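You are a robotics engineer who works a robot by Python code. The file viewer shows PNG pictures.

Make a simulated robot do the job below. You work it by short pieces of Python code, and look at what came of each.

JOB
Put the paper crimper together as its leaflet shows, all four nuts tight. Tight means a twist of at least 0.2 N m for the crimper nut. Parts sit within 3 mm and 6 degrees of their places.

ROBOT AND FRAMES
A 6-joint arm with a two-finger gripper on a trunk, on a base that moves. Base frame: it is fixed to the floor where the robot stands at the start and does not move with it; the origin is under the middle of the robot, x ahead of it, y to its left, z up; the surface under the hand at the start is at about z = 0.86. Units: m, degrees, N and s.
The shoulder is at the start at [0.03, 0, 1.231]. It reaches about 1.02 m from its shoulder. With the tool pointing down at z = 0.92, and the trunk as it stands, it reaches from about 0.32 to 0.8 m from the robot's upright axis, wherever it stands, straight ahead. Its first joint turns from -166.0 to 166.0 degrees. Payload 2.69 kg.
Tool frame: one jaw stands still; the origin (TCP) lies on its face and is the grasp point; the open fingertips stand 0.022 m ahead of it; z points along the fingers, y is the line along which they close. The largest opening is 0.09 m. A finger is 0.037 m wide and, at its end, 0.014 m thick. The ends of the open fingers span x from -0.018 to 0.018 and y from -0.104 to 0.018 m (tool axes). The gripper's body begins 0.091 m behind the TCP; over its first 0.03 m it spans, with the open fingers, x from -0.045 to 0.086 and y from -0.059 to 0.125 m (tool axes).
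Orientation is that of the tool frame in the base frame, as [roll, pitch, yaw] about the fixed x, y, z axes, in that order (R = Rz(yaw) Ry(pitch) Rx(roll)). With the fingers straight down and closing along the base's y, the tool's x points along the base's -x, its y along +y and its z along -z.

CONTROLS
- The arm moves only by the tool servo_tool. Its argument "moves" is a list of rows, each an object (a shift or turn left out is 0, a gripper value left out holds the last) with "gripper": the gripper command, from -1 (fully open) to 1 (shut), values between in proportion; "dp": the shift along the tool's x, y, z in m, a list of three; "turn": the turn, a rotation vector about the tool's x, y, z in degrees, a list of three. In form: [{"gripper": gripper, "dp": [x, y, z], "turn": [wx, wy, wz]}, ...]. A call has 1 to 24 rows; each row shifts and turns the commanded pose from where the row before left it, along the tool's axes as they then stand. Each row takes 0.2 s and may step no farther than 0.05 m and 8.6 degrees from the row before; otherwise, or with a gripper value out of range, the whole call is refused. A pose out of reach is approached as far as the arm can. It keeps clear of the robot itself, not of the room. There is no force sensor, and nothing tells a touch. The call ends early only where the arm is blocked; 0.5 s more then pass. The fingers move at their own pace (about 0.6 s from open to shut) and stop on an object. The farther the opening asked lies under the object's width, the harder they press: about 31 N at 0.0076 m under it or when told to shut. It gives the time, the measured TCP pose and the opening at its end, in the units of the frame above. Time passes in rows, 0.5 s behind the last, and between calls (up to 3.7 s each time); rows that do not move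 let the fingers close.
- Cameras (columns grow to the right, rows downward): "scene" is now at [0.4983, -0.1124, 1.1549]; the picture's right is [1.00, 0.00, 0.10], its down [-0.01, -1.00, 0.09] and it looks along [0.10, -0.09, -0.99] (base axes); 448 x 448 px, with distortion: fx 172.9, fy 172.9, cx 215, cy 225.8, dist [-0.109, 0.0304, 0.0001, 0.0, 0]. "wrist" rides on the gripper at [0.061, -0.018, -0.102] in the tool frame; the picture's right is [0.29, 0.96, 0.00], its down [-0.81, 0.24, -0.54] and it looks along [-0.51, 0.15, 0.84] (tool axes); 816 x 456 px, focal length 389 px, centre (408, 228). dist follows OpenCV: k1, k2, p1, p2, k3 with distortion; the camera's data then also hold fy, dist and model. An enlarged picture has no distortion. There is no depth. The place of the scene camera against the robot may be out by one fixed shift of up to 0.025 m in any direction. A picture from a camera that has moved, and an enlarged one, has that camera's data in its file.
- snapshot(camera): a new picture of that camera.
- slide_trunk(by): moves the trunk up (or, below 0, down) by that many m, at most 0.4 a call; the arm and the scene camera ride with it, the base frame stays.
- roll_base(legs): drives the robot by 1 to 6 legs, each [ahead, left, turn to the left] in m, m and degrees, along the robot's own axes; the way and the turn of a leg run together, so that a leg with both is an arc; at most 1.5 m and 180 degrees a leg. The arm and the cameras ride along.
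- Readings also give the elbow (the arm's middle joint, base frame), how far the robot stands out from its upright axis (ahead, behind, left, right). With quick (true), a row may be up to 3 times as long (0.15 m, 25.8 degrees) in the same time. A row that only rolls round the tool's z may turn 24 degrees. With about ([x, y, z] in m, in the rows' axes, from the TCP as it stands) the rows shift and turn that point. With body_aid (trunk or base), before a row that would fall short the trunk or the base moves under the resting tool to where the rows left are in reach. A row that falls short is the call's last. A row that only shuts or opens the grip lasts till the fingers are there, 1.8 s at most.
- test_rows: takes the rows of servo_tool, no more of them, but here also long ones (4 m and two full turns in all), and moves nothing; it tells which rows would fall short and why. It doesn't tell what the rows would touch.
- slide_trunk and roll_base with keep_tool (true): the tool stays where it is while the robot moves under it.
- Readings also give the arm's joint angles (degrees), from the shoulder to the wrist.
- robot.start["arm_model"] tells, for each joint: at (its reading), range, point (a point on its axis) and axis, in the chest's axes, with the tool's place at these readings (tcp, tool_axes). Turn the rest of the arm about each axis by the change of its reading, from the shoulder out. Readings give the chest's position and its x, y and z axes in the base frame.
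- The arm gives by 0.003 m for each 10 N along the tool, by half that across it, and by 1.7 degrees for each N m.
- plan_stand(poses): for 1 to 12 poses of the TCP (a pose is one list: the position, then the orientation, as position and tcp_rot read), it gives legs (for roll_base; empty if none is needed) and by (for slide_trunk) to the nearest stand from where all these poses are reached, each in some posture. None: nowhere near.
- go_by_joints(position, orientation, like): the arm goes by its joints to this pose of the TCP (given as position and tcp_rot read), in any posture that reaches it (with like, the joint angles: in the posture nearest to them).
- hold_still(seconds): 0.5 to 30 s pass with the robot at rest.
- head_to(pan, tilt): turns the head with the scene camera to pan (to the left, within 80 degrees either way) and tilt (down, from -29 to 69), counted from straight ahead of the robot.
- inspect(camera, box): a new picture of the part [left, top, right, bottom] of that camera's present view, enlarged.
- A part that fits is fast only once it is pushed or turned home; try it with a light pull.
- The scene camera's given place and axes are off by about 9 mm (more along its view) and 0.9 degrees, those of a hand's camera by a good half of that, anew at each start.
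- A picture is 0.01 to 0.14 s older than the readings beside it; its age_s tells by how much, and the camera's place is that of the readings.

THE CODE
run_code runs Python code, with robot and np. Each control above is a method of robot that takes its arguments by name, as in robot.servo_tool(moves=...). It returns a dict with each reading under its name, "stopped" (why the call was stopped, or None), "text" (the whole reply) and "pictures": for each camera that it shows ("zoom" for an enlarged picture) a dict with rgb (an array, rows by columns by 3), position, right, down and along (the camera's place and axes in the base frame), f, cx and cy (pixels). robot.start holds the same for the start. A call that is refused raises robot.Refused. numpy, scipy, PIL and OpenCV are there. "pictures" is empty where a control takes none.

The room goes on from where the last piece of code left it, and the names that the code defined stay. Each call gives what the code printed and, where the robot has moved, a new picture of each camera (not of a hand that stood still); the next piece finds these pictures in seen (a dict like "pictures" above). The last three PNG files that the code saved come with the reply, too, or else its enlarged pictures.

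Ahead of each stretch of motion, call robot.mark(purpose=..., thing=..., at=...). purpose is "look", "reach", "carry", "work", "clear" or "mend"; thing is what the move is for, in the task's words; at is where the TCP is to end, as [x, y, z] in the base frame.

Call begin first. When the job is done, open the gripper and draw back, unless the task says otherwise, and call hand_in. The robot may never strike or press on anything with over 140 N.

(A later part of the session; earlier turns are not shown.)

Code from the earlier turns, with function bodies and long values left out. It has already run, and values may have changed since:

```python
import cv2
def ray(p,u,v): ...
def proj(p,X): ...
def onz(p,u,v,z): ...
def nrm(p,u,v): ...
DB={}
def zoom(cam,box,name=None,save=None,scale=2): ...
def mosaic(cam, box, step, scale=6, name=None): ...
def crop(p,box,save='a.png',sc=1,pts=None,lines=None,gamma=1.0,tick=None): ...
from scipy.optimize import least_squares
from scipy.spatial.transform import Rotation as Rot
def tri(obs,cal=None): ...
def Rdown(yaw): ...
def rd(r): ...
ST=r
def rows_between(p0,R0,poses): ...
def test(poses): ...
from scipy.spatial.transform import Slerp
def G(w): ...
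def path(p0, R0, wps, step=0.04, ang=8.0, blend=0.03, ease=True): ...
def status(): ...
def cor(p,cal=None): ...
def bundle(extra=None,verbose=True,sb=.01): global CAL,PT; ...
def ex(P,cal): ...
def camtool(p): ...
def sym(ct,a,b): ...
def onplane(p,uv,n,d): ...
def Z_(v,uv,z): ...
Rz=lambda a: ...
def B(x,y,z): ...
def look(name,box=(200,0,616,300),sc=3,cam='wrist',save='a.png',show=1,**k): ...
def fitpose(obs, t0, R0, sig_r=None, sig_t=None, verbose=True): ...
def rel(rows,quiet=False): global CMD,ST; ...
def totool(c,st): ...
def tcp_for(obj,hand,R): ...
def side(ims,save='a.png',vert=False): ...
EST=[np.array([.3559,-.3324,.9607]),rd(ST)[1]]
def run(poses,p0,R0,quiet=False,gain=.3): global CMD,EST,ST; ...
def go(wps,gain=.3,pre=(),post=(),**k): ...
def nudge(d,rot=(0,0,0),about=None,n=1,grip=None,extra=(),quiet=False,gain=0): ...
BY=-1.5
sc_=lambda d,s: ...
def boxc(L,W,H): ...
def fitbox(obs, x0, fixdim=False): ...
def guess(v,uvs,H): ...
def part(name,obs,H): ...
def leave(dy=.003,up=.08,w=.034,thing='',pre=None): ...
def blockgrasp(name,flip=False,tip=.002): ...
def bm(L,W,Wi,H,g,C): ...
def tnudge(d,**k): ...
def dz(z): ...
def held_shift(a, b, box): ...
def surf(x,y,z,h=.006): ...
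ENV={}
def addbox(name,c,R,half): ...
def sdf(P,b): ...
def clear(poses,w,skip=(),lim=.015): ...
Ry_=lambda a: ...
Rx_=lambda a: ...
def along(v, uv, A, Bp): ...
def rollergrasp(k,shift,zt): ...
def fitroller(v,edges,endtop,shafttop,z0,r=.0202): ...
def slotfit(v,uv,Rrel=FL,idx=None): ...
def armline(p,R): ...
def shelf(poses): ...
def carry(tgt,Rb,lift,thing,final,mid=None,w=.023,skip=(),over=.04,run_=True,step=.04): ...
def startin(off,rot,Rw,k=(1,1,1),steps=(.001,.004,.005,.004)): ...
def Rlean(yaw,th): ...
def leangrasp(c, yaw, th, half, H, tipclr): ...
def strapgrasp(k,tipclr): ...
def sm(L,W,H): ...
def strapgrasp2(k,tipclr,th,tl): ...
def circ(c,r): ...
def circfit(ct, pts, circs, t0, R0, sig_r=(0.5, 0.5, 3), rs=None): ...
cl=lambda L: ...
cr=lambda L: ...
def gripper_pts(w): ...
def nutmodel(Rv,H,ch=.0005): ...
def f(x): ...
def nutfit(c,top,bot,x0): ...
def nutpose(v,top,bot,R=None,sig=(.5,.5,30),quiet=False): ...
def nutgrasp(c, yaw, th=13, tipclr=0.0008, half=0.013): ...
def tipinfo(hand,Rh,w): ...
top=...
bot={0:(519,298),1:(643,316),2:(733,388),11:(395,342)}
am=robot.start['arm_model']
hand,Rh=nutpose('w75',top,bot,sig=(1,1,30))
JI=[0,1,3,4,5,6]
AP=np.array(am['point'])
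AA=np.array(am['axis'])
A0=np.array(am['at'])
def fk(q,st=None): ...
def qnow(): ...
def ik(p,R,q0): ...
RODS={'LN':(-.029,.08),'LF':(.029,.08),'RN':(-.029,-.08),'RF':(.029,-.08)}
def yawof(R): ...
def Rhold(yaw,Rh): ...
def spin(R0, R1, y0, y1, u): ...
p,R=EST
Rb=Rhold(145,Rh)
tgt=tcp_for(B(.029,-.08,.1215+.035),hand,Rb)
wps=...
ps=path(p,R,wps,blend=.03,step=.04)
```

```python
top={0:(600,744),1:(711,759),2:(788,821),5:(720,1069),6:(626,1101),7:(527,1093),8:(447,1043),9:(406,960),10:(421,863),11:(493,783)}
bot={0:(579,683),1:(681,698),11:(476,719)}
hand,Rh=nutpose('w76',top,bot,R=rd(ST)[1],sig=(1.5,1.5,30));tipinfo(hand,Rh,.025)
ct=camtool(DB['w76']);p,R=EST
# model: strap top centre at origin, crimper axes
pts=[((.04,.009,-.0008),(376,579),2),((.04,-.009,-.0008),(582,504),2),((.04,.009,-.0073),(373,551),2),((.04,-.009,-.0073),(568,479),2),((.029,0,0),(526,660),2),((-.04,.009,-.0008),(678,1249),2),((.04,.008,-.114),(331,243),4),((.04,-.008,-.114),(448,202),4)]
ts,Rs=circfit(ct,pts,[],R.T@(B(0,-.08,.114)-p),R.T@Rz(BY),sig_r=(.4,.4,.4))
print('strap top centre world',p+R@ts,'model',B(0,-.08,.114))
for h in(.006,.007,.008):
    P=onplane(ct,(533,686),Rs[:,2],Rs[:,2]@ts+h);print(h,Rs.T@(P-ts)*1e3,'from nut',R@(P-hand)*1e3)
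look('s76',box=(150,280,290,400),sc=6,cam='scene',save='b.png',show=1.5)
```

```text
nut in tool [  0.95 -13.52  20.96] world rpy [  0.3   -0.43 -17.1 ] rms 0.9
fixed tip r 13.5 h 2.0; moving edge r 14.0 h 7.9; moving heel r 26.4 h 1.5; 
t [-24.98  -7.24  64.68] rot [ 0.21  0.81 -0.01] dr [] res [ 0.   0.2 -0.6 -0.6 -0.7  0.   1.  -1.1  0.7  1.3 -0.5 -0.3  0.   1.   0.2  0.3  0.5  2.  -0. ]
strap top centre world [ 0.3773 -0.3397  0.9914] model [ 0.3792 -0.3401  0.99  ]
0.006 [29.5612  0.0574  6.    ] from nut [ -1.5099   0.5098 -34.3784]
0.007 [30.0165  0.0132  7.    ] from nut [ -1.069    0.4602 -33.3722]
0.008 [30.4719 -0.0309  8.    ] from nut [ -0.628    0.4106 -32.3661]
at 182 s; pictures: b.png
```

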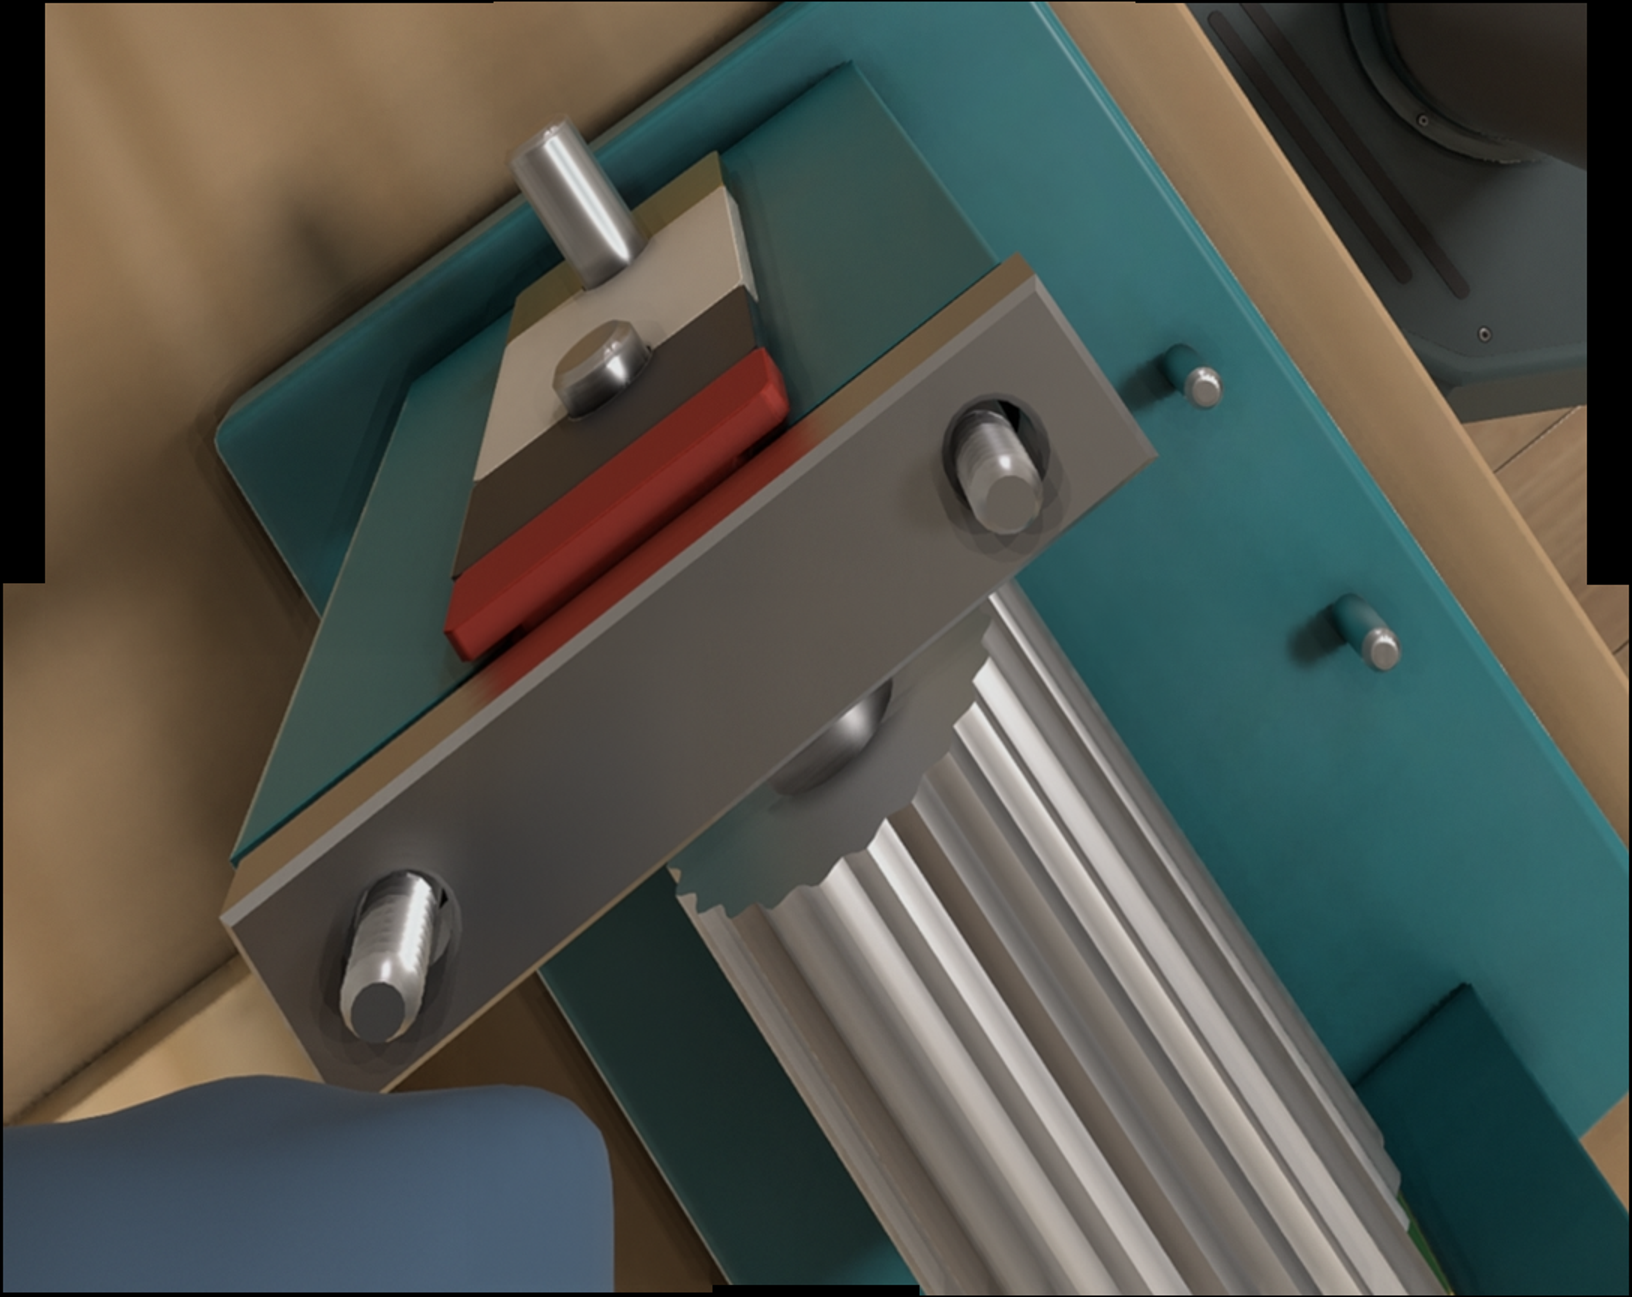

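```python
S=lambda x,y:(x/1.5,y/1.5)
pr,Rr=rd(ST)
T=tri([('s76',S(378,1012)),('w76',(533,686))]);print('tip',T,'model',B(.029,-.08,.1215),'from nut',(T-(pr+Rr@hand))*1e3)
C=tri([('s76',S(220,917)),('w76',(582,504))]);print('corner',C)
C=tri([('s76',S(1159,455)),('w76',(678,1249))]);print('corner near',C)
C=tri([('s76',S(411,381)),('w76',(448,202))]);print('frame foot',C)
C=tri([('s76',S(231,860)),('w76',(554,450))]);print('frame top',C)
cs=cor('s76')
pts=[((.04,-.009,-.0008),S(220,917),1.5),((-.04,-.009,-.0008),S(1036,273),1.5),((-.04,.009,-.0008),S(1159,455),1.5),((-.04,-.009,-.0073),S(1019,253),2),((.04,-.009,-.0073),S(238,866),3),((-.029,0,0),S(996,446),2),((.029,0,0),S(406,922),3)]
t2,R2=circfit(cs,pts,[],B(0,-.08,.114),Rz(BY),sig_r=(.5,1.5,.5))
for uv_ in(S(378,1012),S(1012,501)):
    P=onplane(cs,uv_,R2[:,1],R2[:,1]@t2);print(R2.T@(P-t2)*1e3,P)
```

```text
tip [ 0.4071 -0.3408  0.9972] model [ 0.4082 -0.3408  0.9975] from nut [ -1.4544  -0.2689 -34.8025]
corner [ 0.4169 -0.3502  0.9894]
corner near [ 0.3372 -0.3305  0.9891]
frame foot [ 0.4186 -0.3501  0.8771]
frame top [ 0.4189 -0.3498  0.9804]
t [ 376.94 -340.53  990.06] rot [ 0.05 -0.98 -0.16] dr [] res [ 0.1 -0.1  0.2 -0.2 -0.3 -0.2 -0.5 -0.7  0.5 -1.2  0.4  1.2 -0.5  1.7  0.1 -0.7 -0.3]
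[30.0051  0.      7.4208] [ 0.4068 -0.3414  0.998 ]
[-28.0057  -0.       8.2703] [ 0.3488 -0.3397  0.9978]
at 182 s; pictures: none, as the robot has not moved
```

```python
nudge([-.0012,.0001,-.018],extra=[dz(-.012),dz(-.004),dz(-.0025)])
m=look('w77',box=(250,0,520,270),sc=5,save='a.png',show=1)
look('s77',box=(130,280,290,448),sc=6,cam='scene',save='b.png',show=1)
```

```text
t 183.0 p [ 0.4015 -0.3455  1.0194] rot [165.5, 0.2, -34.9] open 0.025 J [36.3, 34.3, 0.0, 112.4, -25.4, 35.7, -160.4]
  err mm [-0.3  1.2  0.1] deg [-0.15  0.2   0.06]
at 183 s; pictures: scene, wrist, a.png, b.png
```

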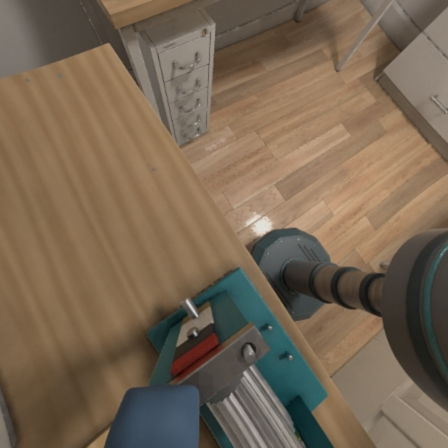

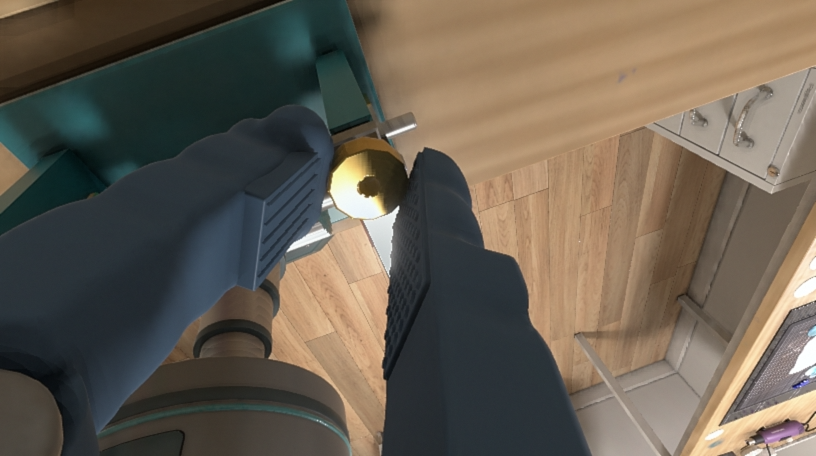

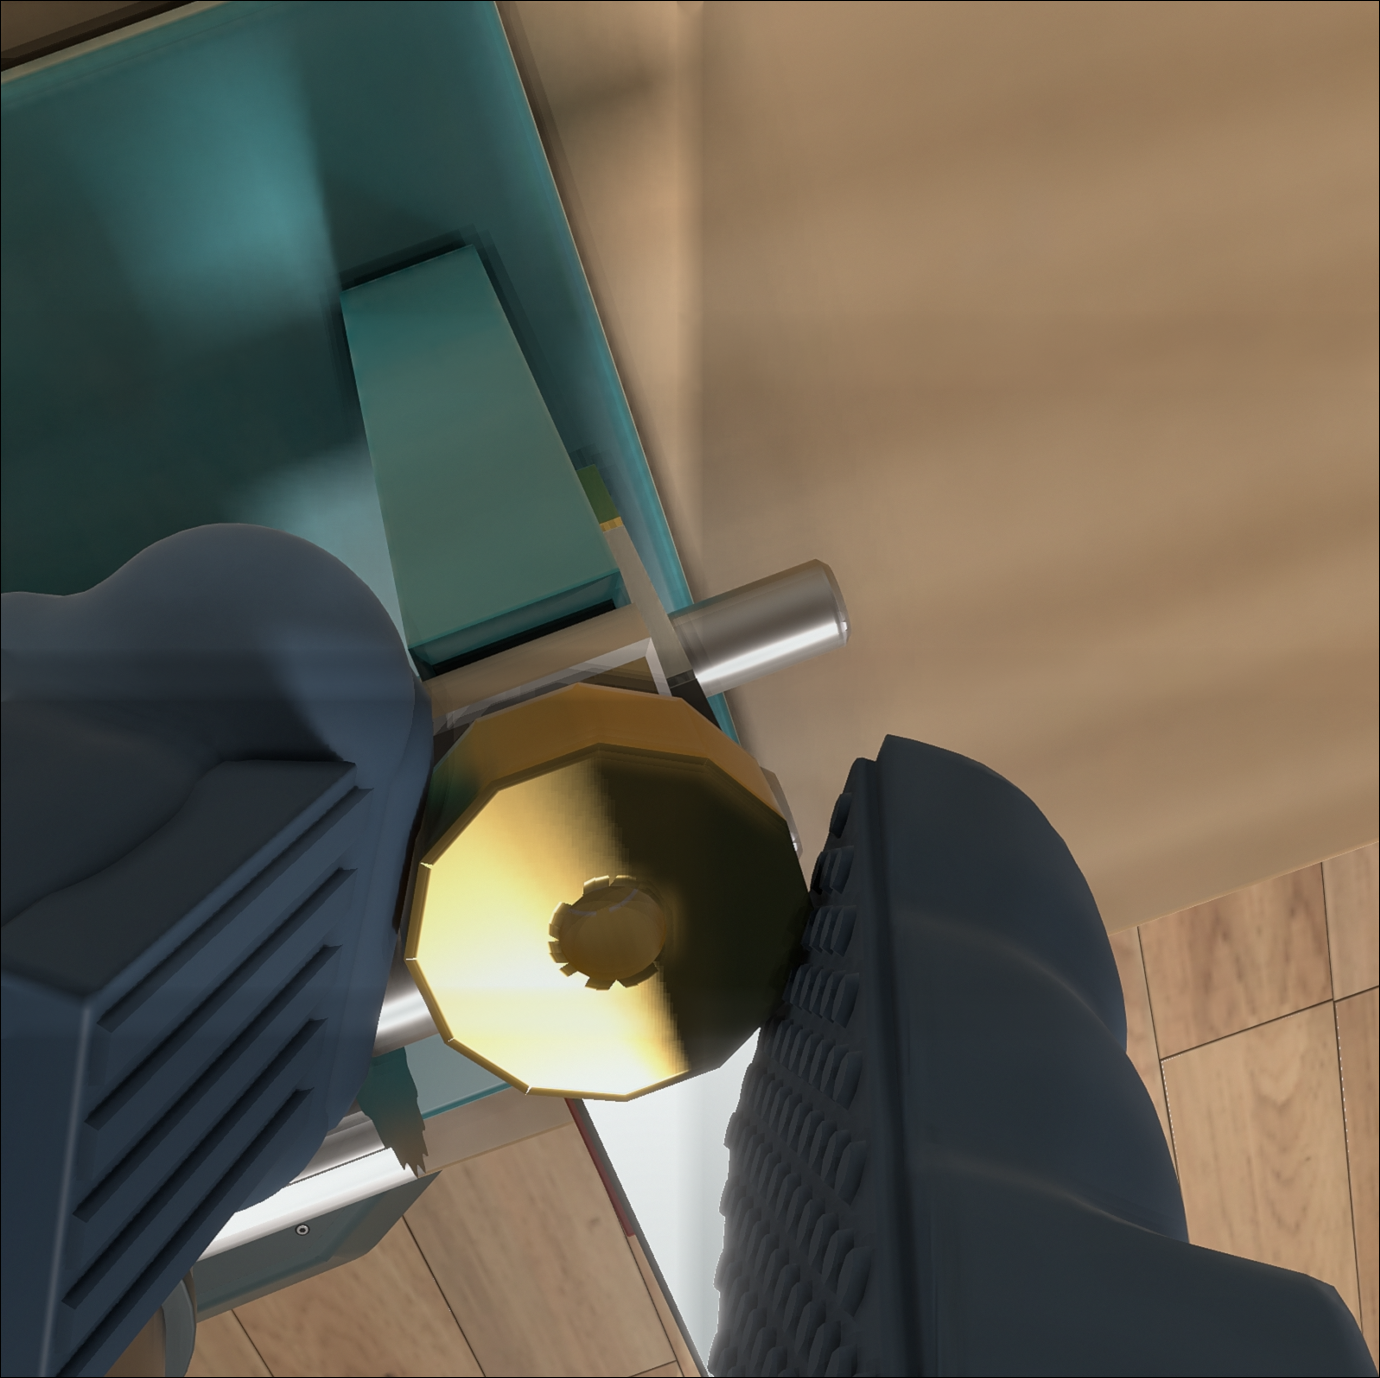

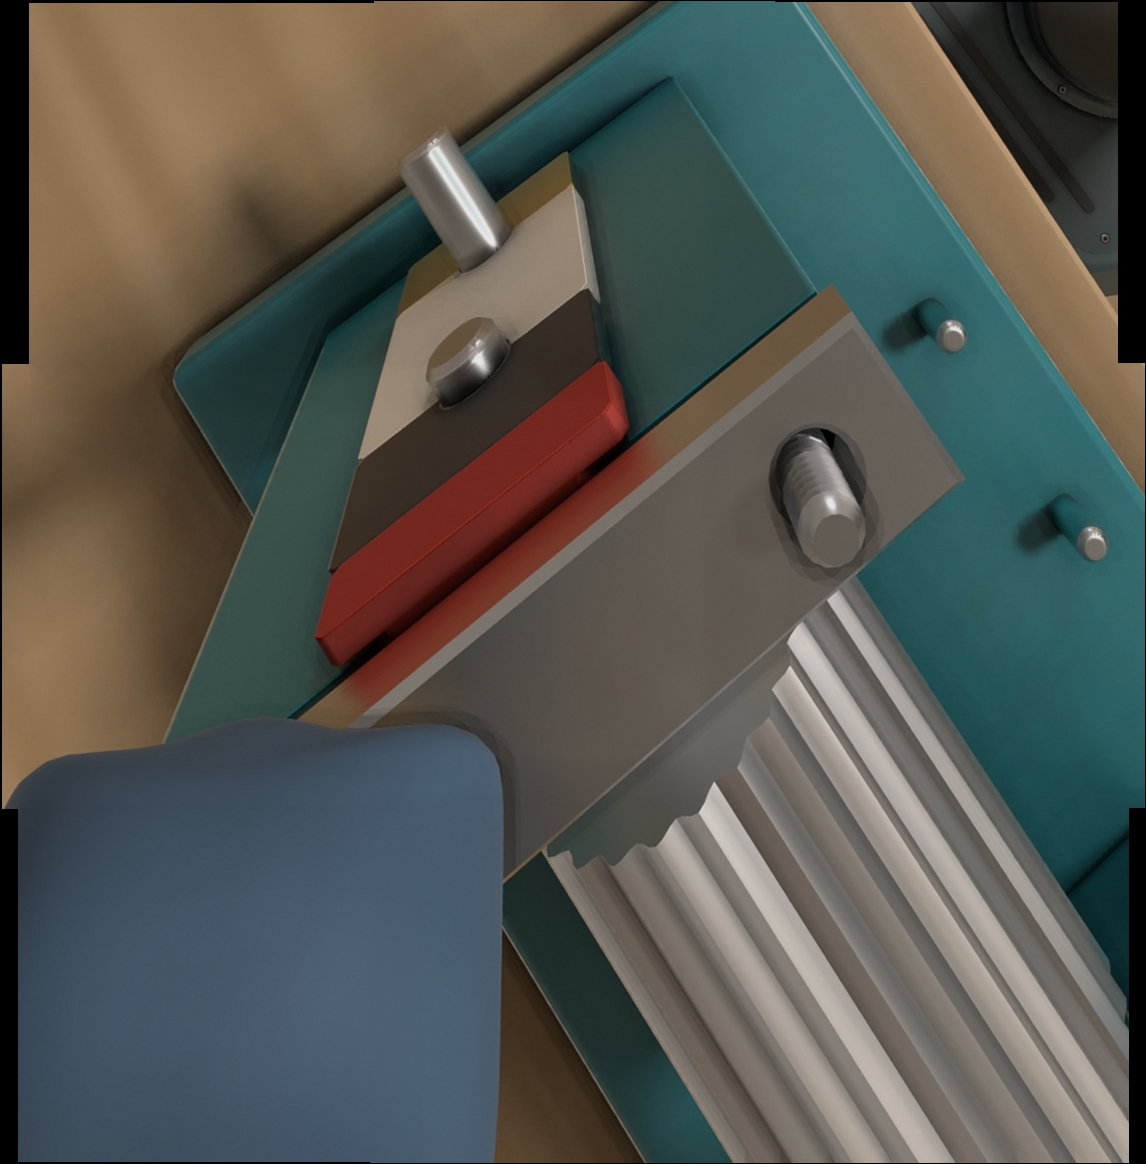

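```python
cs=cor('s76')
LM={'RN':onz(cs,*S(1012,501),.9977),'footF':onz(cs,*S(411,381),.8765),'footN':onz(cs,*S(851,61),.8765),'pegR':onz(cs,*S(1205,387),.887),'pegL':onz(cs,*S(1383,649),.887),'sNo':onz(cs,*S(1036,273),.9887),'sNi':onz(cs,*S(1159,455),.9887)}
def vo(v,uv,ref=None):
    # shift of the camera against the readings, from known points
    c=cor(v);X=np.array([LM[k] for k in uv]);U=np.array(list(uv.values()),float)
    def r(x):
        Rr=Rot.from_rotvec(x[3:]).as_matrix();q=dict(c);q.update(position=c['position']+x[:3],right=Rr@c['right'],down=Rr@c['down'],along=Rr@c['along'])
        return np.r_[(proj(q,X)-U).ravel(),x[3:]/np.radians(.3)]
    s=least_squares(r,np.zeros(6),x_scale=.001);p,R=rd(DB[v]['st']);Rr=Rot.from_rotvec(s.x[3:]).as_matrix()
    pt=c['position']+s.x[:3]+Rr@(p-c['position']);print('vo shift',np.round((pt-p)*1e3,2),np.round(np.degrees(s.x[3:]),2),'res',np.round(s.fun,1));return pt,Rr@R
pv,Rv=vo('s77',{'RN':(832,539),'footF':(327,332),'footN':(671,78),'pegR':(951,335),'pegL':(1094,542),'sNo':(856,325),'sNi':(965,479)})
print('moved',(pv-rd(DB['s76']['st'])[0])*1e3,'nut vs tip',(pv+Rv@hand-T)*1e3)
ct=camtool(DB['w77'])
pts=[((.04,-.009,-.0008),(652,638),2),((.04,-.009,-.0073),(634,605),2),((.04,.008,-.114),(341,291),2),((.04,-.008,-.114),(474,244),2)]
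```

```text
vo shift [-0.68 -1.    1.33] [ 0.19 -0.08 -0.05] res [ 5.6  5.5  3.  -0.1  1.8  0.9 -0.3  0.8 -2.8 -0.2 -4.9 -9.  -2.2  2.1  0.6 -0.3 -0.2]
moved [ -2.5764  -0.0044 -34.9652] nut vs tip [-1.072   0.3281 -0.1356]
at 183 s; pictures: none, as the robot has not moved
```

```python
def twoview(obs,sig):
    # obs: name -> list of (view,uv); views 76 fixed, the others share one pose correction
    names=list(obs);cams={v:cor(v) for n in names for v,_ in obs[n]}
    X0=np.array([onz(cams[obs[n][0][0]],*obs[n][0][1],sig[n][0]) for n in names])
    v2=[v for v in cams if not v.endswith('76')];p,R=rd(DB[v2[0]]['st'])
    def r(x):
        Rr=Rot.from_rotvec(x[3:6]).as_matrix();X=X0+x[6:].reshape(-1,3);out=[]
        for i,n in enumerate(names):
            for v,uv in obs[n]:
                c=cams[v]
                if v in v2: c=dict(c);c.update(position=p+x[:3]+Rr@(c['position']-p),right=Rr@c['right'],down=Rr@c['down'],along=Rr@c['along'])
                out+=list((proj(c,X[i])[0]-uv)/1.5)
            out.append((X[i,2]-sig[n][0])/sig[n][1])
        return np.r_[out,x[3:6]/np.radians(.3)]
    s=least_squares(r,np.zeros(6+X0.size),x_scale=.001,loss='soft_l1',f_scale=2)
    print('shift',np.round(s.x[:3]*1e3,2),np.round(np.degrees(s.x[3:6]),2),'max res',np.abs(s.fun).max().round(1))
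    X=dict(zip(names,X0+s.x[6:].reshape(-1,3)))
    for n in names: print('  ',n,X[n])
    return p+s.x[:3],Rot.from_rotvec(s.x[3:6]).as_matrix()@R,X
obs={'RN':[('s76',S(1012,501)),('s77',(832,539))],'footF':[('s76',S(411,381)),('s77',(327,332)),('w76',(448,202)),('w77',(474,244))],'footN':[('s76',S(851,61)),('s77',(671,78))],
'pegR':[('s76',S(1205,387)),('s77',(951,335))],'pegL':[('s76',S(1383,649)),('s77',(1094,542))],'sNo':[('s76',S(1036,273)),('s77',(856,325))],'sNi':[('s76',S(1159,455)),('s77',(965,479)),('w76',(678,1249))],
'sFo':[('s76',S(220,917)),('w76',(582,504)),('w77',(652,638))],'footFi':[('w76',(331,243)),('w77',(341,291))],'topF':[('s76',S(231,860)),('w76',(554,450)),('w77',(620,569))],'RF':[('s76',S(378,1012)),('w76',(533,686))]}
sig={'RN':(.9975,.003),'footF':(.8765,.001),'footN':(.8765,.001),'pegR':(.887,.002),'pegL':(.887,.002),'sNo':(.989,.003),'sNi':(.989,.003),'sFo':(.989,.003),'footFi':(.8765,.001),'topF':(.9805,.003),'RF':(.9975,.003)}
pv,Rv,LM=twoview(obs,sig)
print('moved',(pv-rd(DB['s76']['st'])[0])*1e3,'nut vs tip',(pv+Rv@hand-LM['RF'])*1e3)
```

```text
shift [-0.13  0.24 -1.61] [ 0.11  0.01 -0.4 ] max res 3.1
   RN [ 0.3494 -0.3382  0.9941]
   footF [ 0.4182 -0.3497  0.8766]
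   footN [ 0.339  -0.3475  0.8766]
   pegR [ 0.3246 -0.2809  0.8868]
   pegL [ 0.3257 -0.2366  0.8864]
   sNo [ 0.3372 -0.3509  0.9954]
   sNi [ 0.3373 -0.3306  0.9889]
   sFo [ 0.4167 -0.35    0.9893]
   footFi [ 0.4187 -0.3338  0.8766]
   topF [ 0.4186 -0.3498  0.9806]
   RF [ 0.4071 -0.3408  0.9972]
moved [ -2.0315   1.2411 -37.911 ] nut vs tip [-0.4706  1.4476 -3.0454]
at 183 s; pictures: none, as the robot has not moved
```

```python
def track(v0,v1,pts,win=40,srch=60):
    a=cv2.cvtColor(DB[v0]['rgb'],cv2.COLOR_RGB2GRAY).astype(np.float32);b=cv2.cvtColor(DB[v1]['rgb'],cv2.COLOR_RGB2GRAY).astype(np.float32);out=[]
    for x,y in pts:
        x=int(x);y=int(y);t=a[y-win:y+win,x-win:x+win];x0=max(0,x-win-srch);y0=max(0,y-win-srch)
        r=cv2.matchTemplate(b[y0:y+win+srch,x0:x+win+srch],t,cv2.TM_CCOEFF_NORMED);_,mx,_,(i,j)=cv2.minMaxLoc(r)
        f=lambda l,c,r_:.5*(l-r_)/(l-2*c+r_)
        di=f(*r[j,i-1:i+2]) if 0<i<r.shape[1]-1 else 0;dj=f(*r[j-1:j+2,i]) if 0<j<r.shape[0]-1 else 0
        out.append((x0+i+win+di,y0+j+win+dj,mx))
    return np.array(out)
def shiftfit(sets):
    # sets: (v0,v1,pixels,heights); the hand's shift between the two pictures, no turn
    D=[]
    for v0,v1,px,zs in sets:
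        c=cor(v0);px=np.array(px).astype(int);X=np.array([onz(c,*u,z) for u,z in zip(px,zs)]);U=track(v0,v1,px);D.append((c,X,U))
    def r(x):
        o=[]
        for c,X,U in D:
            Rr=Rot.from_rotvec(x[3:]).as_matrix();p=rd(c['st'])[0];q=dict(c);q.update(position=p+x[:3]+Rr@(c['position']-p),right=Rr@c['right'],down=Rr@c['down'],along=Rr@c['along'])
            o+=list(((proj(q,X)-U[:,:2])*(U[:,2:]>.7)).ravel())
        return np.r_[o,x[3:]/np.radians(.2)]
    s=least_squares(r,np.zeros(6),x_scale=.001,loss='soft_l1');print('hand moved',np.round(s.x[:3]*1e3,2),np.round(np.degrees(s.x[3:]),2),'res',np.round(s.fun,1));return s.x
nudge([0,0,-.0025])
m=look('w78',box=(250,0,520,270),sc=5,save='a.png',show=1)
look('s78',box=(130,280,290,448),sc=6,cam='scene',save=None)
SP=[(832,539),(327,332),(671,78),(951,335),(1094,542),(850,320),(965,479),(180,377),(320,638),(605,365)];SZ=[.9975,.8765,.8765,.887,.887,.989,.989,.876,.981,.981]
WP=[(474,244),(341,291),(620,569),(820,562)];WZ=[.8765,.8765,.9805,.913]
x=shiftfit([('s77','s78',SP,SZ),('w77','w78',WP,WZ)])
```

```text
t 183.6 p [ 0.4007 -0.3469  1.0179] rot [165.6, 0.3, -34.9] open 0.025 J [36.4, 34.7, 0.0, 112.3, -25.4, 35.5, -160.4]
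  err mm [-1.1 -0.2  1.1] deg [-0.01  0.22  0.06]
hand moved [-0.83 -0.08 -2.7 ] [ 0.08  0.19 -0.01] res [-0.3 -0.  -0.  -1.  -0.1 -0.4 -0.3  0.1 -0.3  0.1  0.4  1.1 -0.4 -0.9 -0.5 -0.1 -1.4 -1.  -0.6  1.2 -0.4  0.4 -0.3  0.3 -0.1  1.6 -0.3  0.6  0.4
  1.  -0.1]
at 184 s; pictures: scene, wrist, a.png
```

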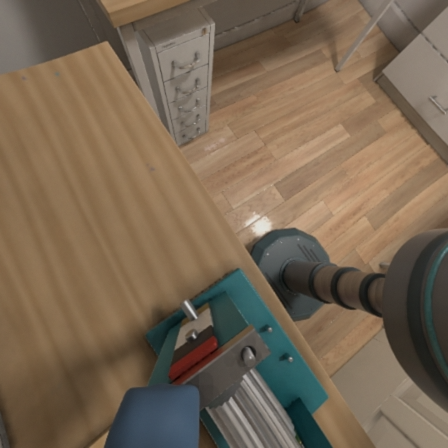

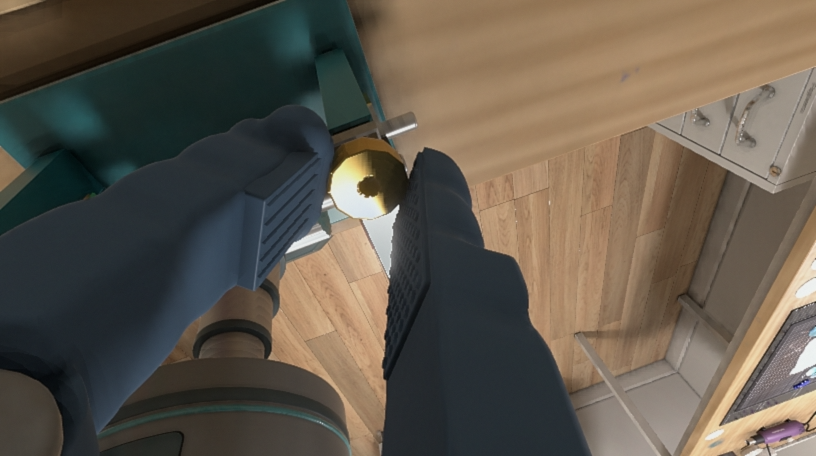

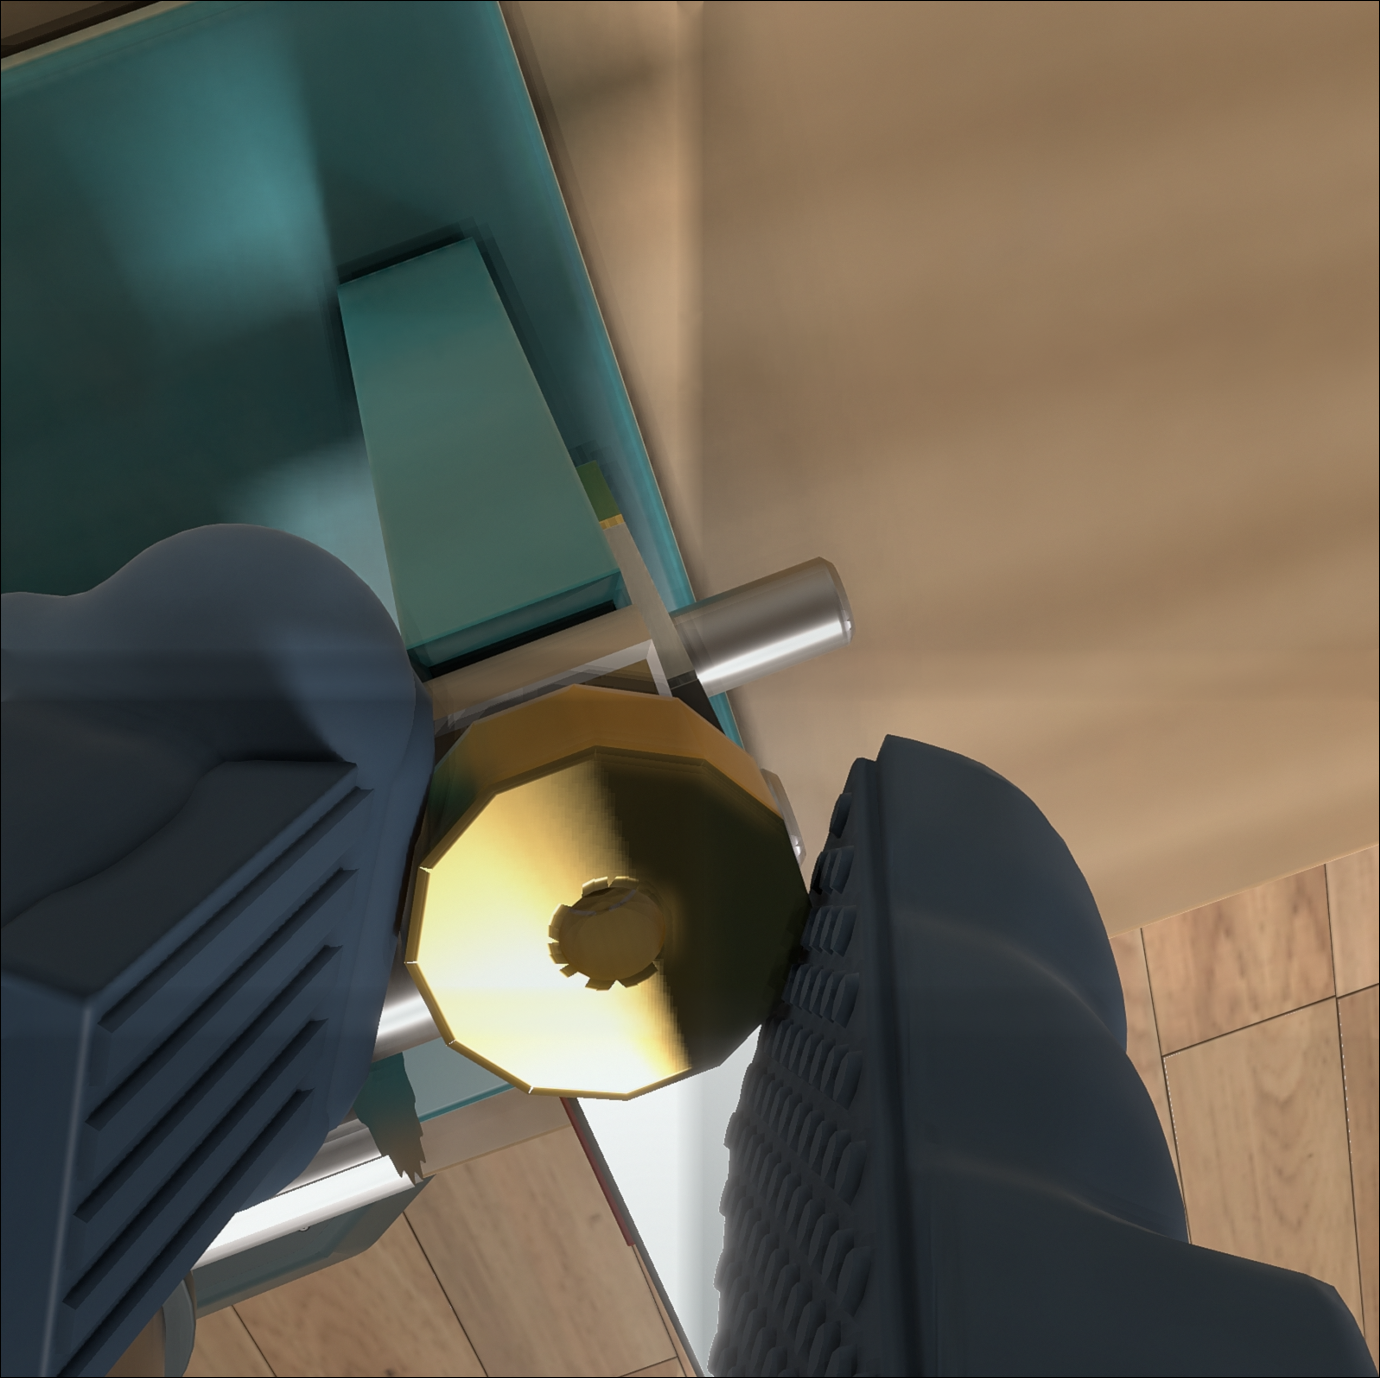

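```python
def twist(ang,feed,c=None,grip=None,pre=(),post=(),stepdeg=8.4,quiet=False):
    # turn about the upright through c by ang degrees (negative: clockwise from above), sinking by feed
    p,R=EST;pre=list(pre)
    p1,R1=(pre[-1][0],pre[-1][1]) if pre else (p,R)
    n=int(np.ceil(abs(ang)/stepdeg));ps=[]
    for i in range(1,n+1):
        u=i/n;D=Rz(ang*u);ps.append((c+D@(p1-c)-[0,0,feed*u],D@R1,grip if i==1 else None))
    return run(pre+ps+list(post),p,R,gain=0,quiet=quiet)
HB=np.array([0,-.0006,0])
p,R=EST
p1=p+[-.0006,0,-.001]
AX=p1+R@(hand+HB);print(AX)
robot.mark(purpose='work',thing='first nut',at=p1.tolist())
twist(-190,.0008,AX,pre=[(p1,R,G(.0217))])
m=look('w79',box=(250,0,520,270),sc=5,save='a.png',show=1)
```

```text
[ 0.4068 -0.3402  0.992 ]
t 189.0 p [ 0.4144 -0.3356  1.0174] rot [165.9, 0.3, 135.1] open 0.0235 J [47.8, 35.1, 0.0, 111.5, 24.6, 36.2, -23.3]
  err mm [ 0.9 -0.8  2.4] deg [-0.24 -0.01  0.06]
at 189 s; pictures: scene, wrist, a.png
```

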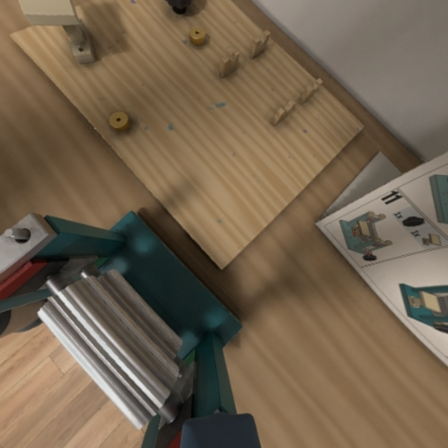

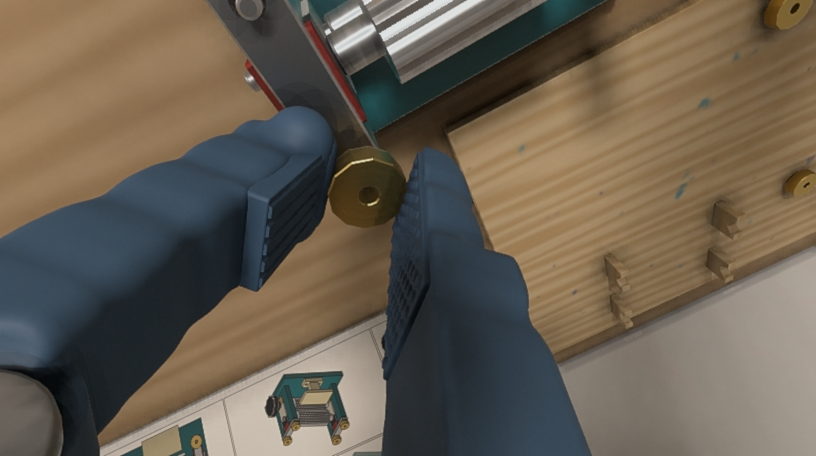

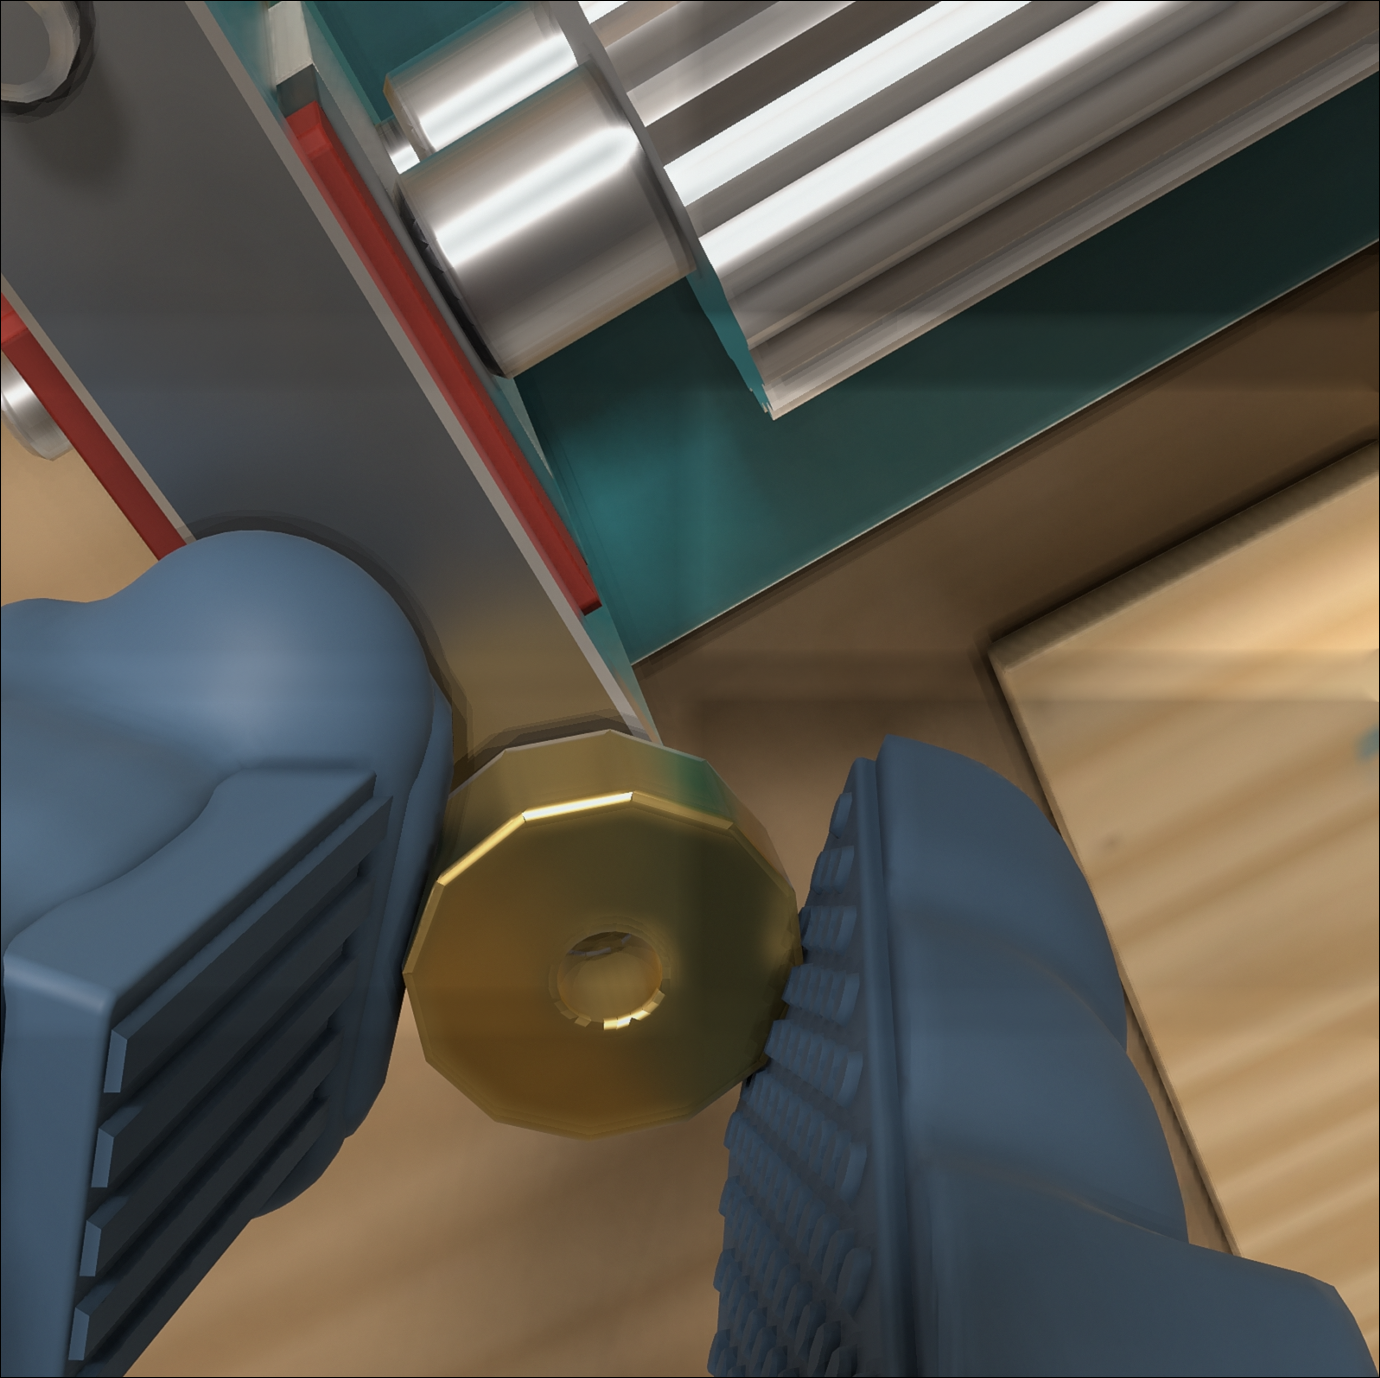

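```python
top={0:(632,792),1:(734,823),2:(796,896),5:(690,1119),6:(590,1139),7:(495,1119),8:(424,1060),9:(403,973),10:(437,882),11:(522,813)}
bot={0:(611,729),1:(706,760),11:(505,749)}
t79,R79=nutpose('w79',top,bot,R=rd(ST)[1],sig=(3,3,30));tipinfo(t79,R79,.0235)
pr,Rr=rd(ST);print('nut underside by readings',pr+Rr@t79,'rod',LM['RF'])
look('w79b',box=(150,0,450,240),sc=6,save='a.png',show=.8)
look('s79',box=(0,190,280,448),sc=5,cam='scene',save='b.png',show=.8)
crop('w79',[380,690,840,1160],'c.png',3,gamma=.7)
```

```text
nut in tool [ -2.19 -12.93  21.23] world rpy [  0.09  -1.05 143.31] rms 1.0
fixed tip r 13.0 h 1.9; moving edge r 13.4 h 8.8; moving heel r 25.7 h 2.3; 
nut underside by readings [ 0.4108 -0.3425  0.9937] rod [ 0.4071 -0.3408  0.9972]
at 189 s; pictures: a.png, b.png, c.png
```

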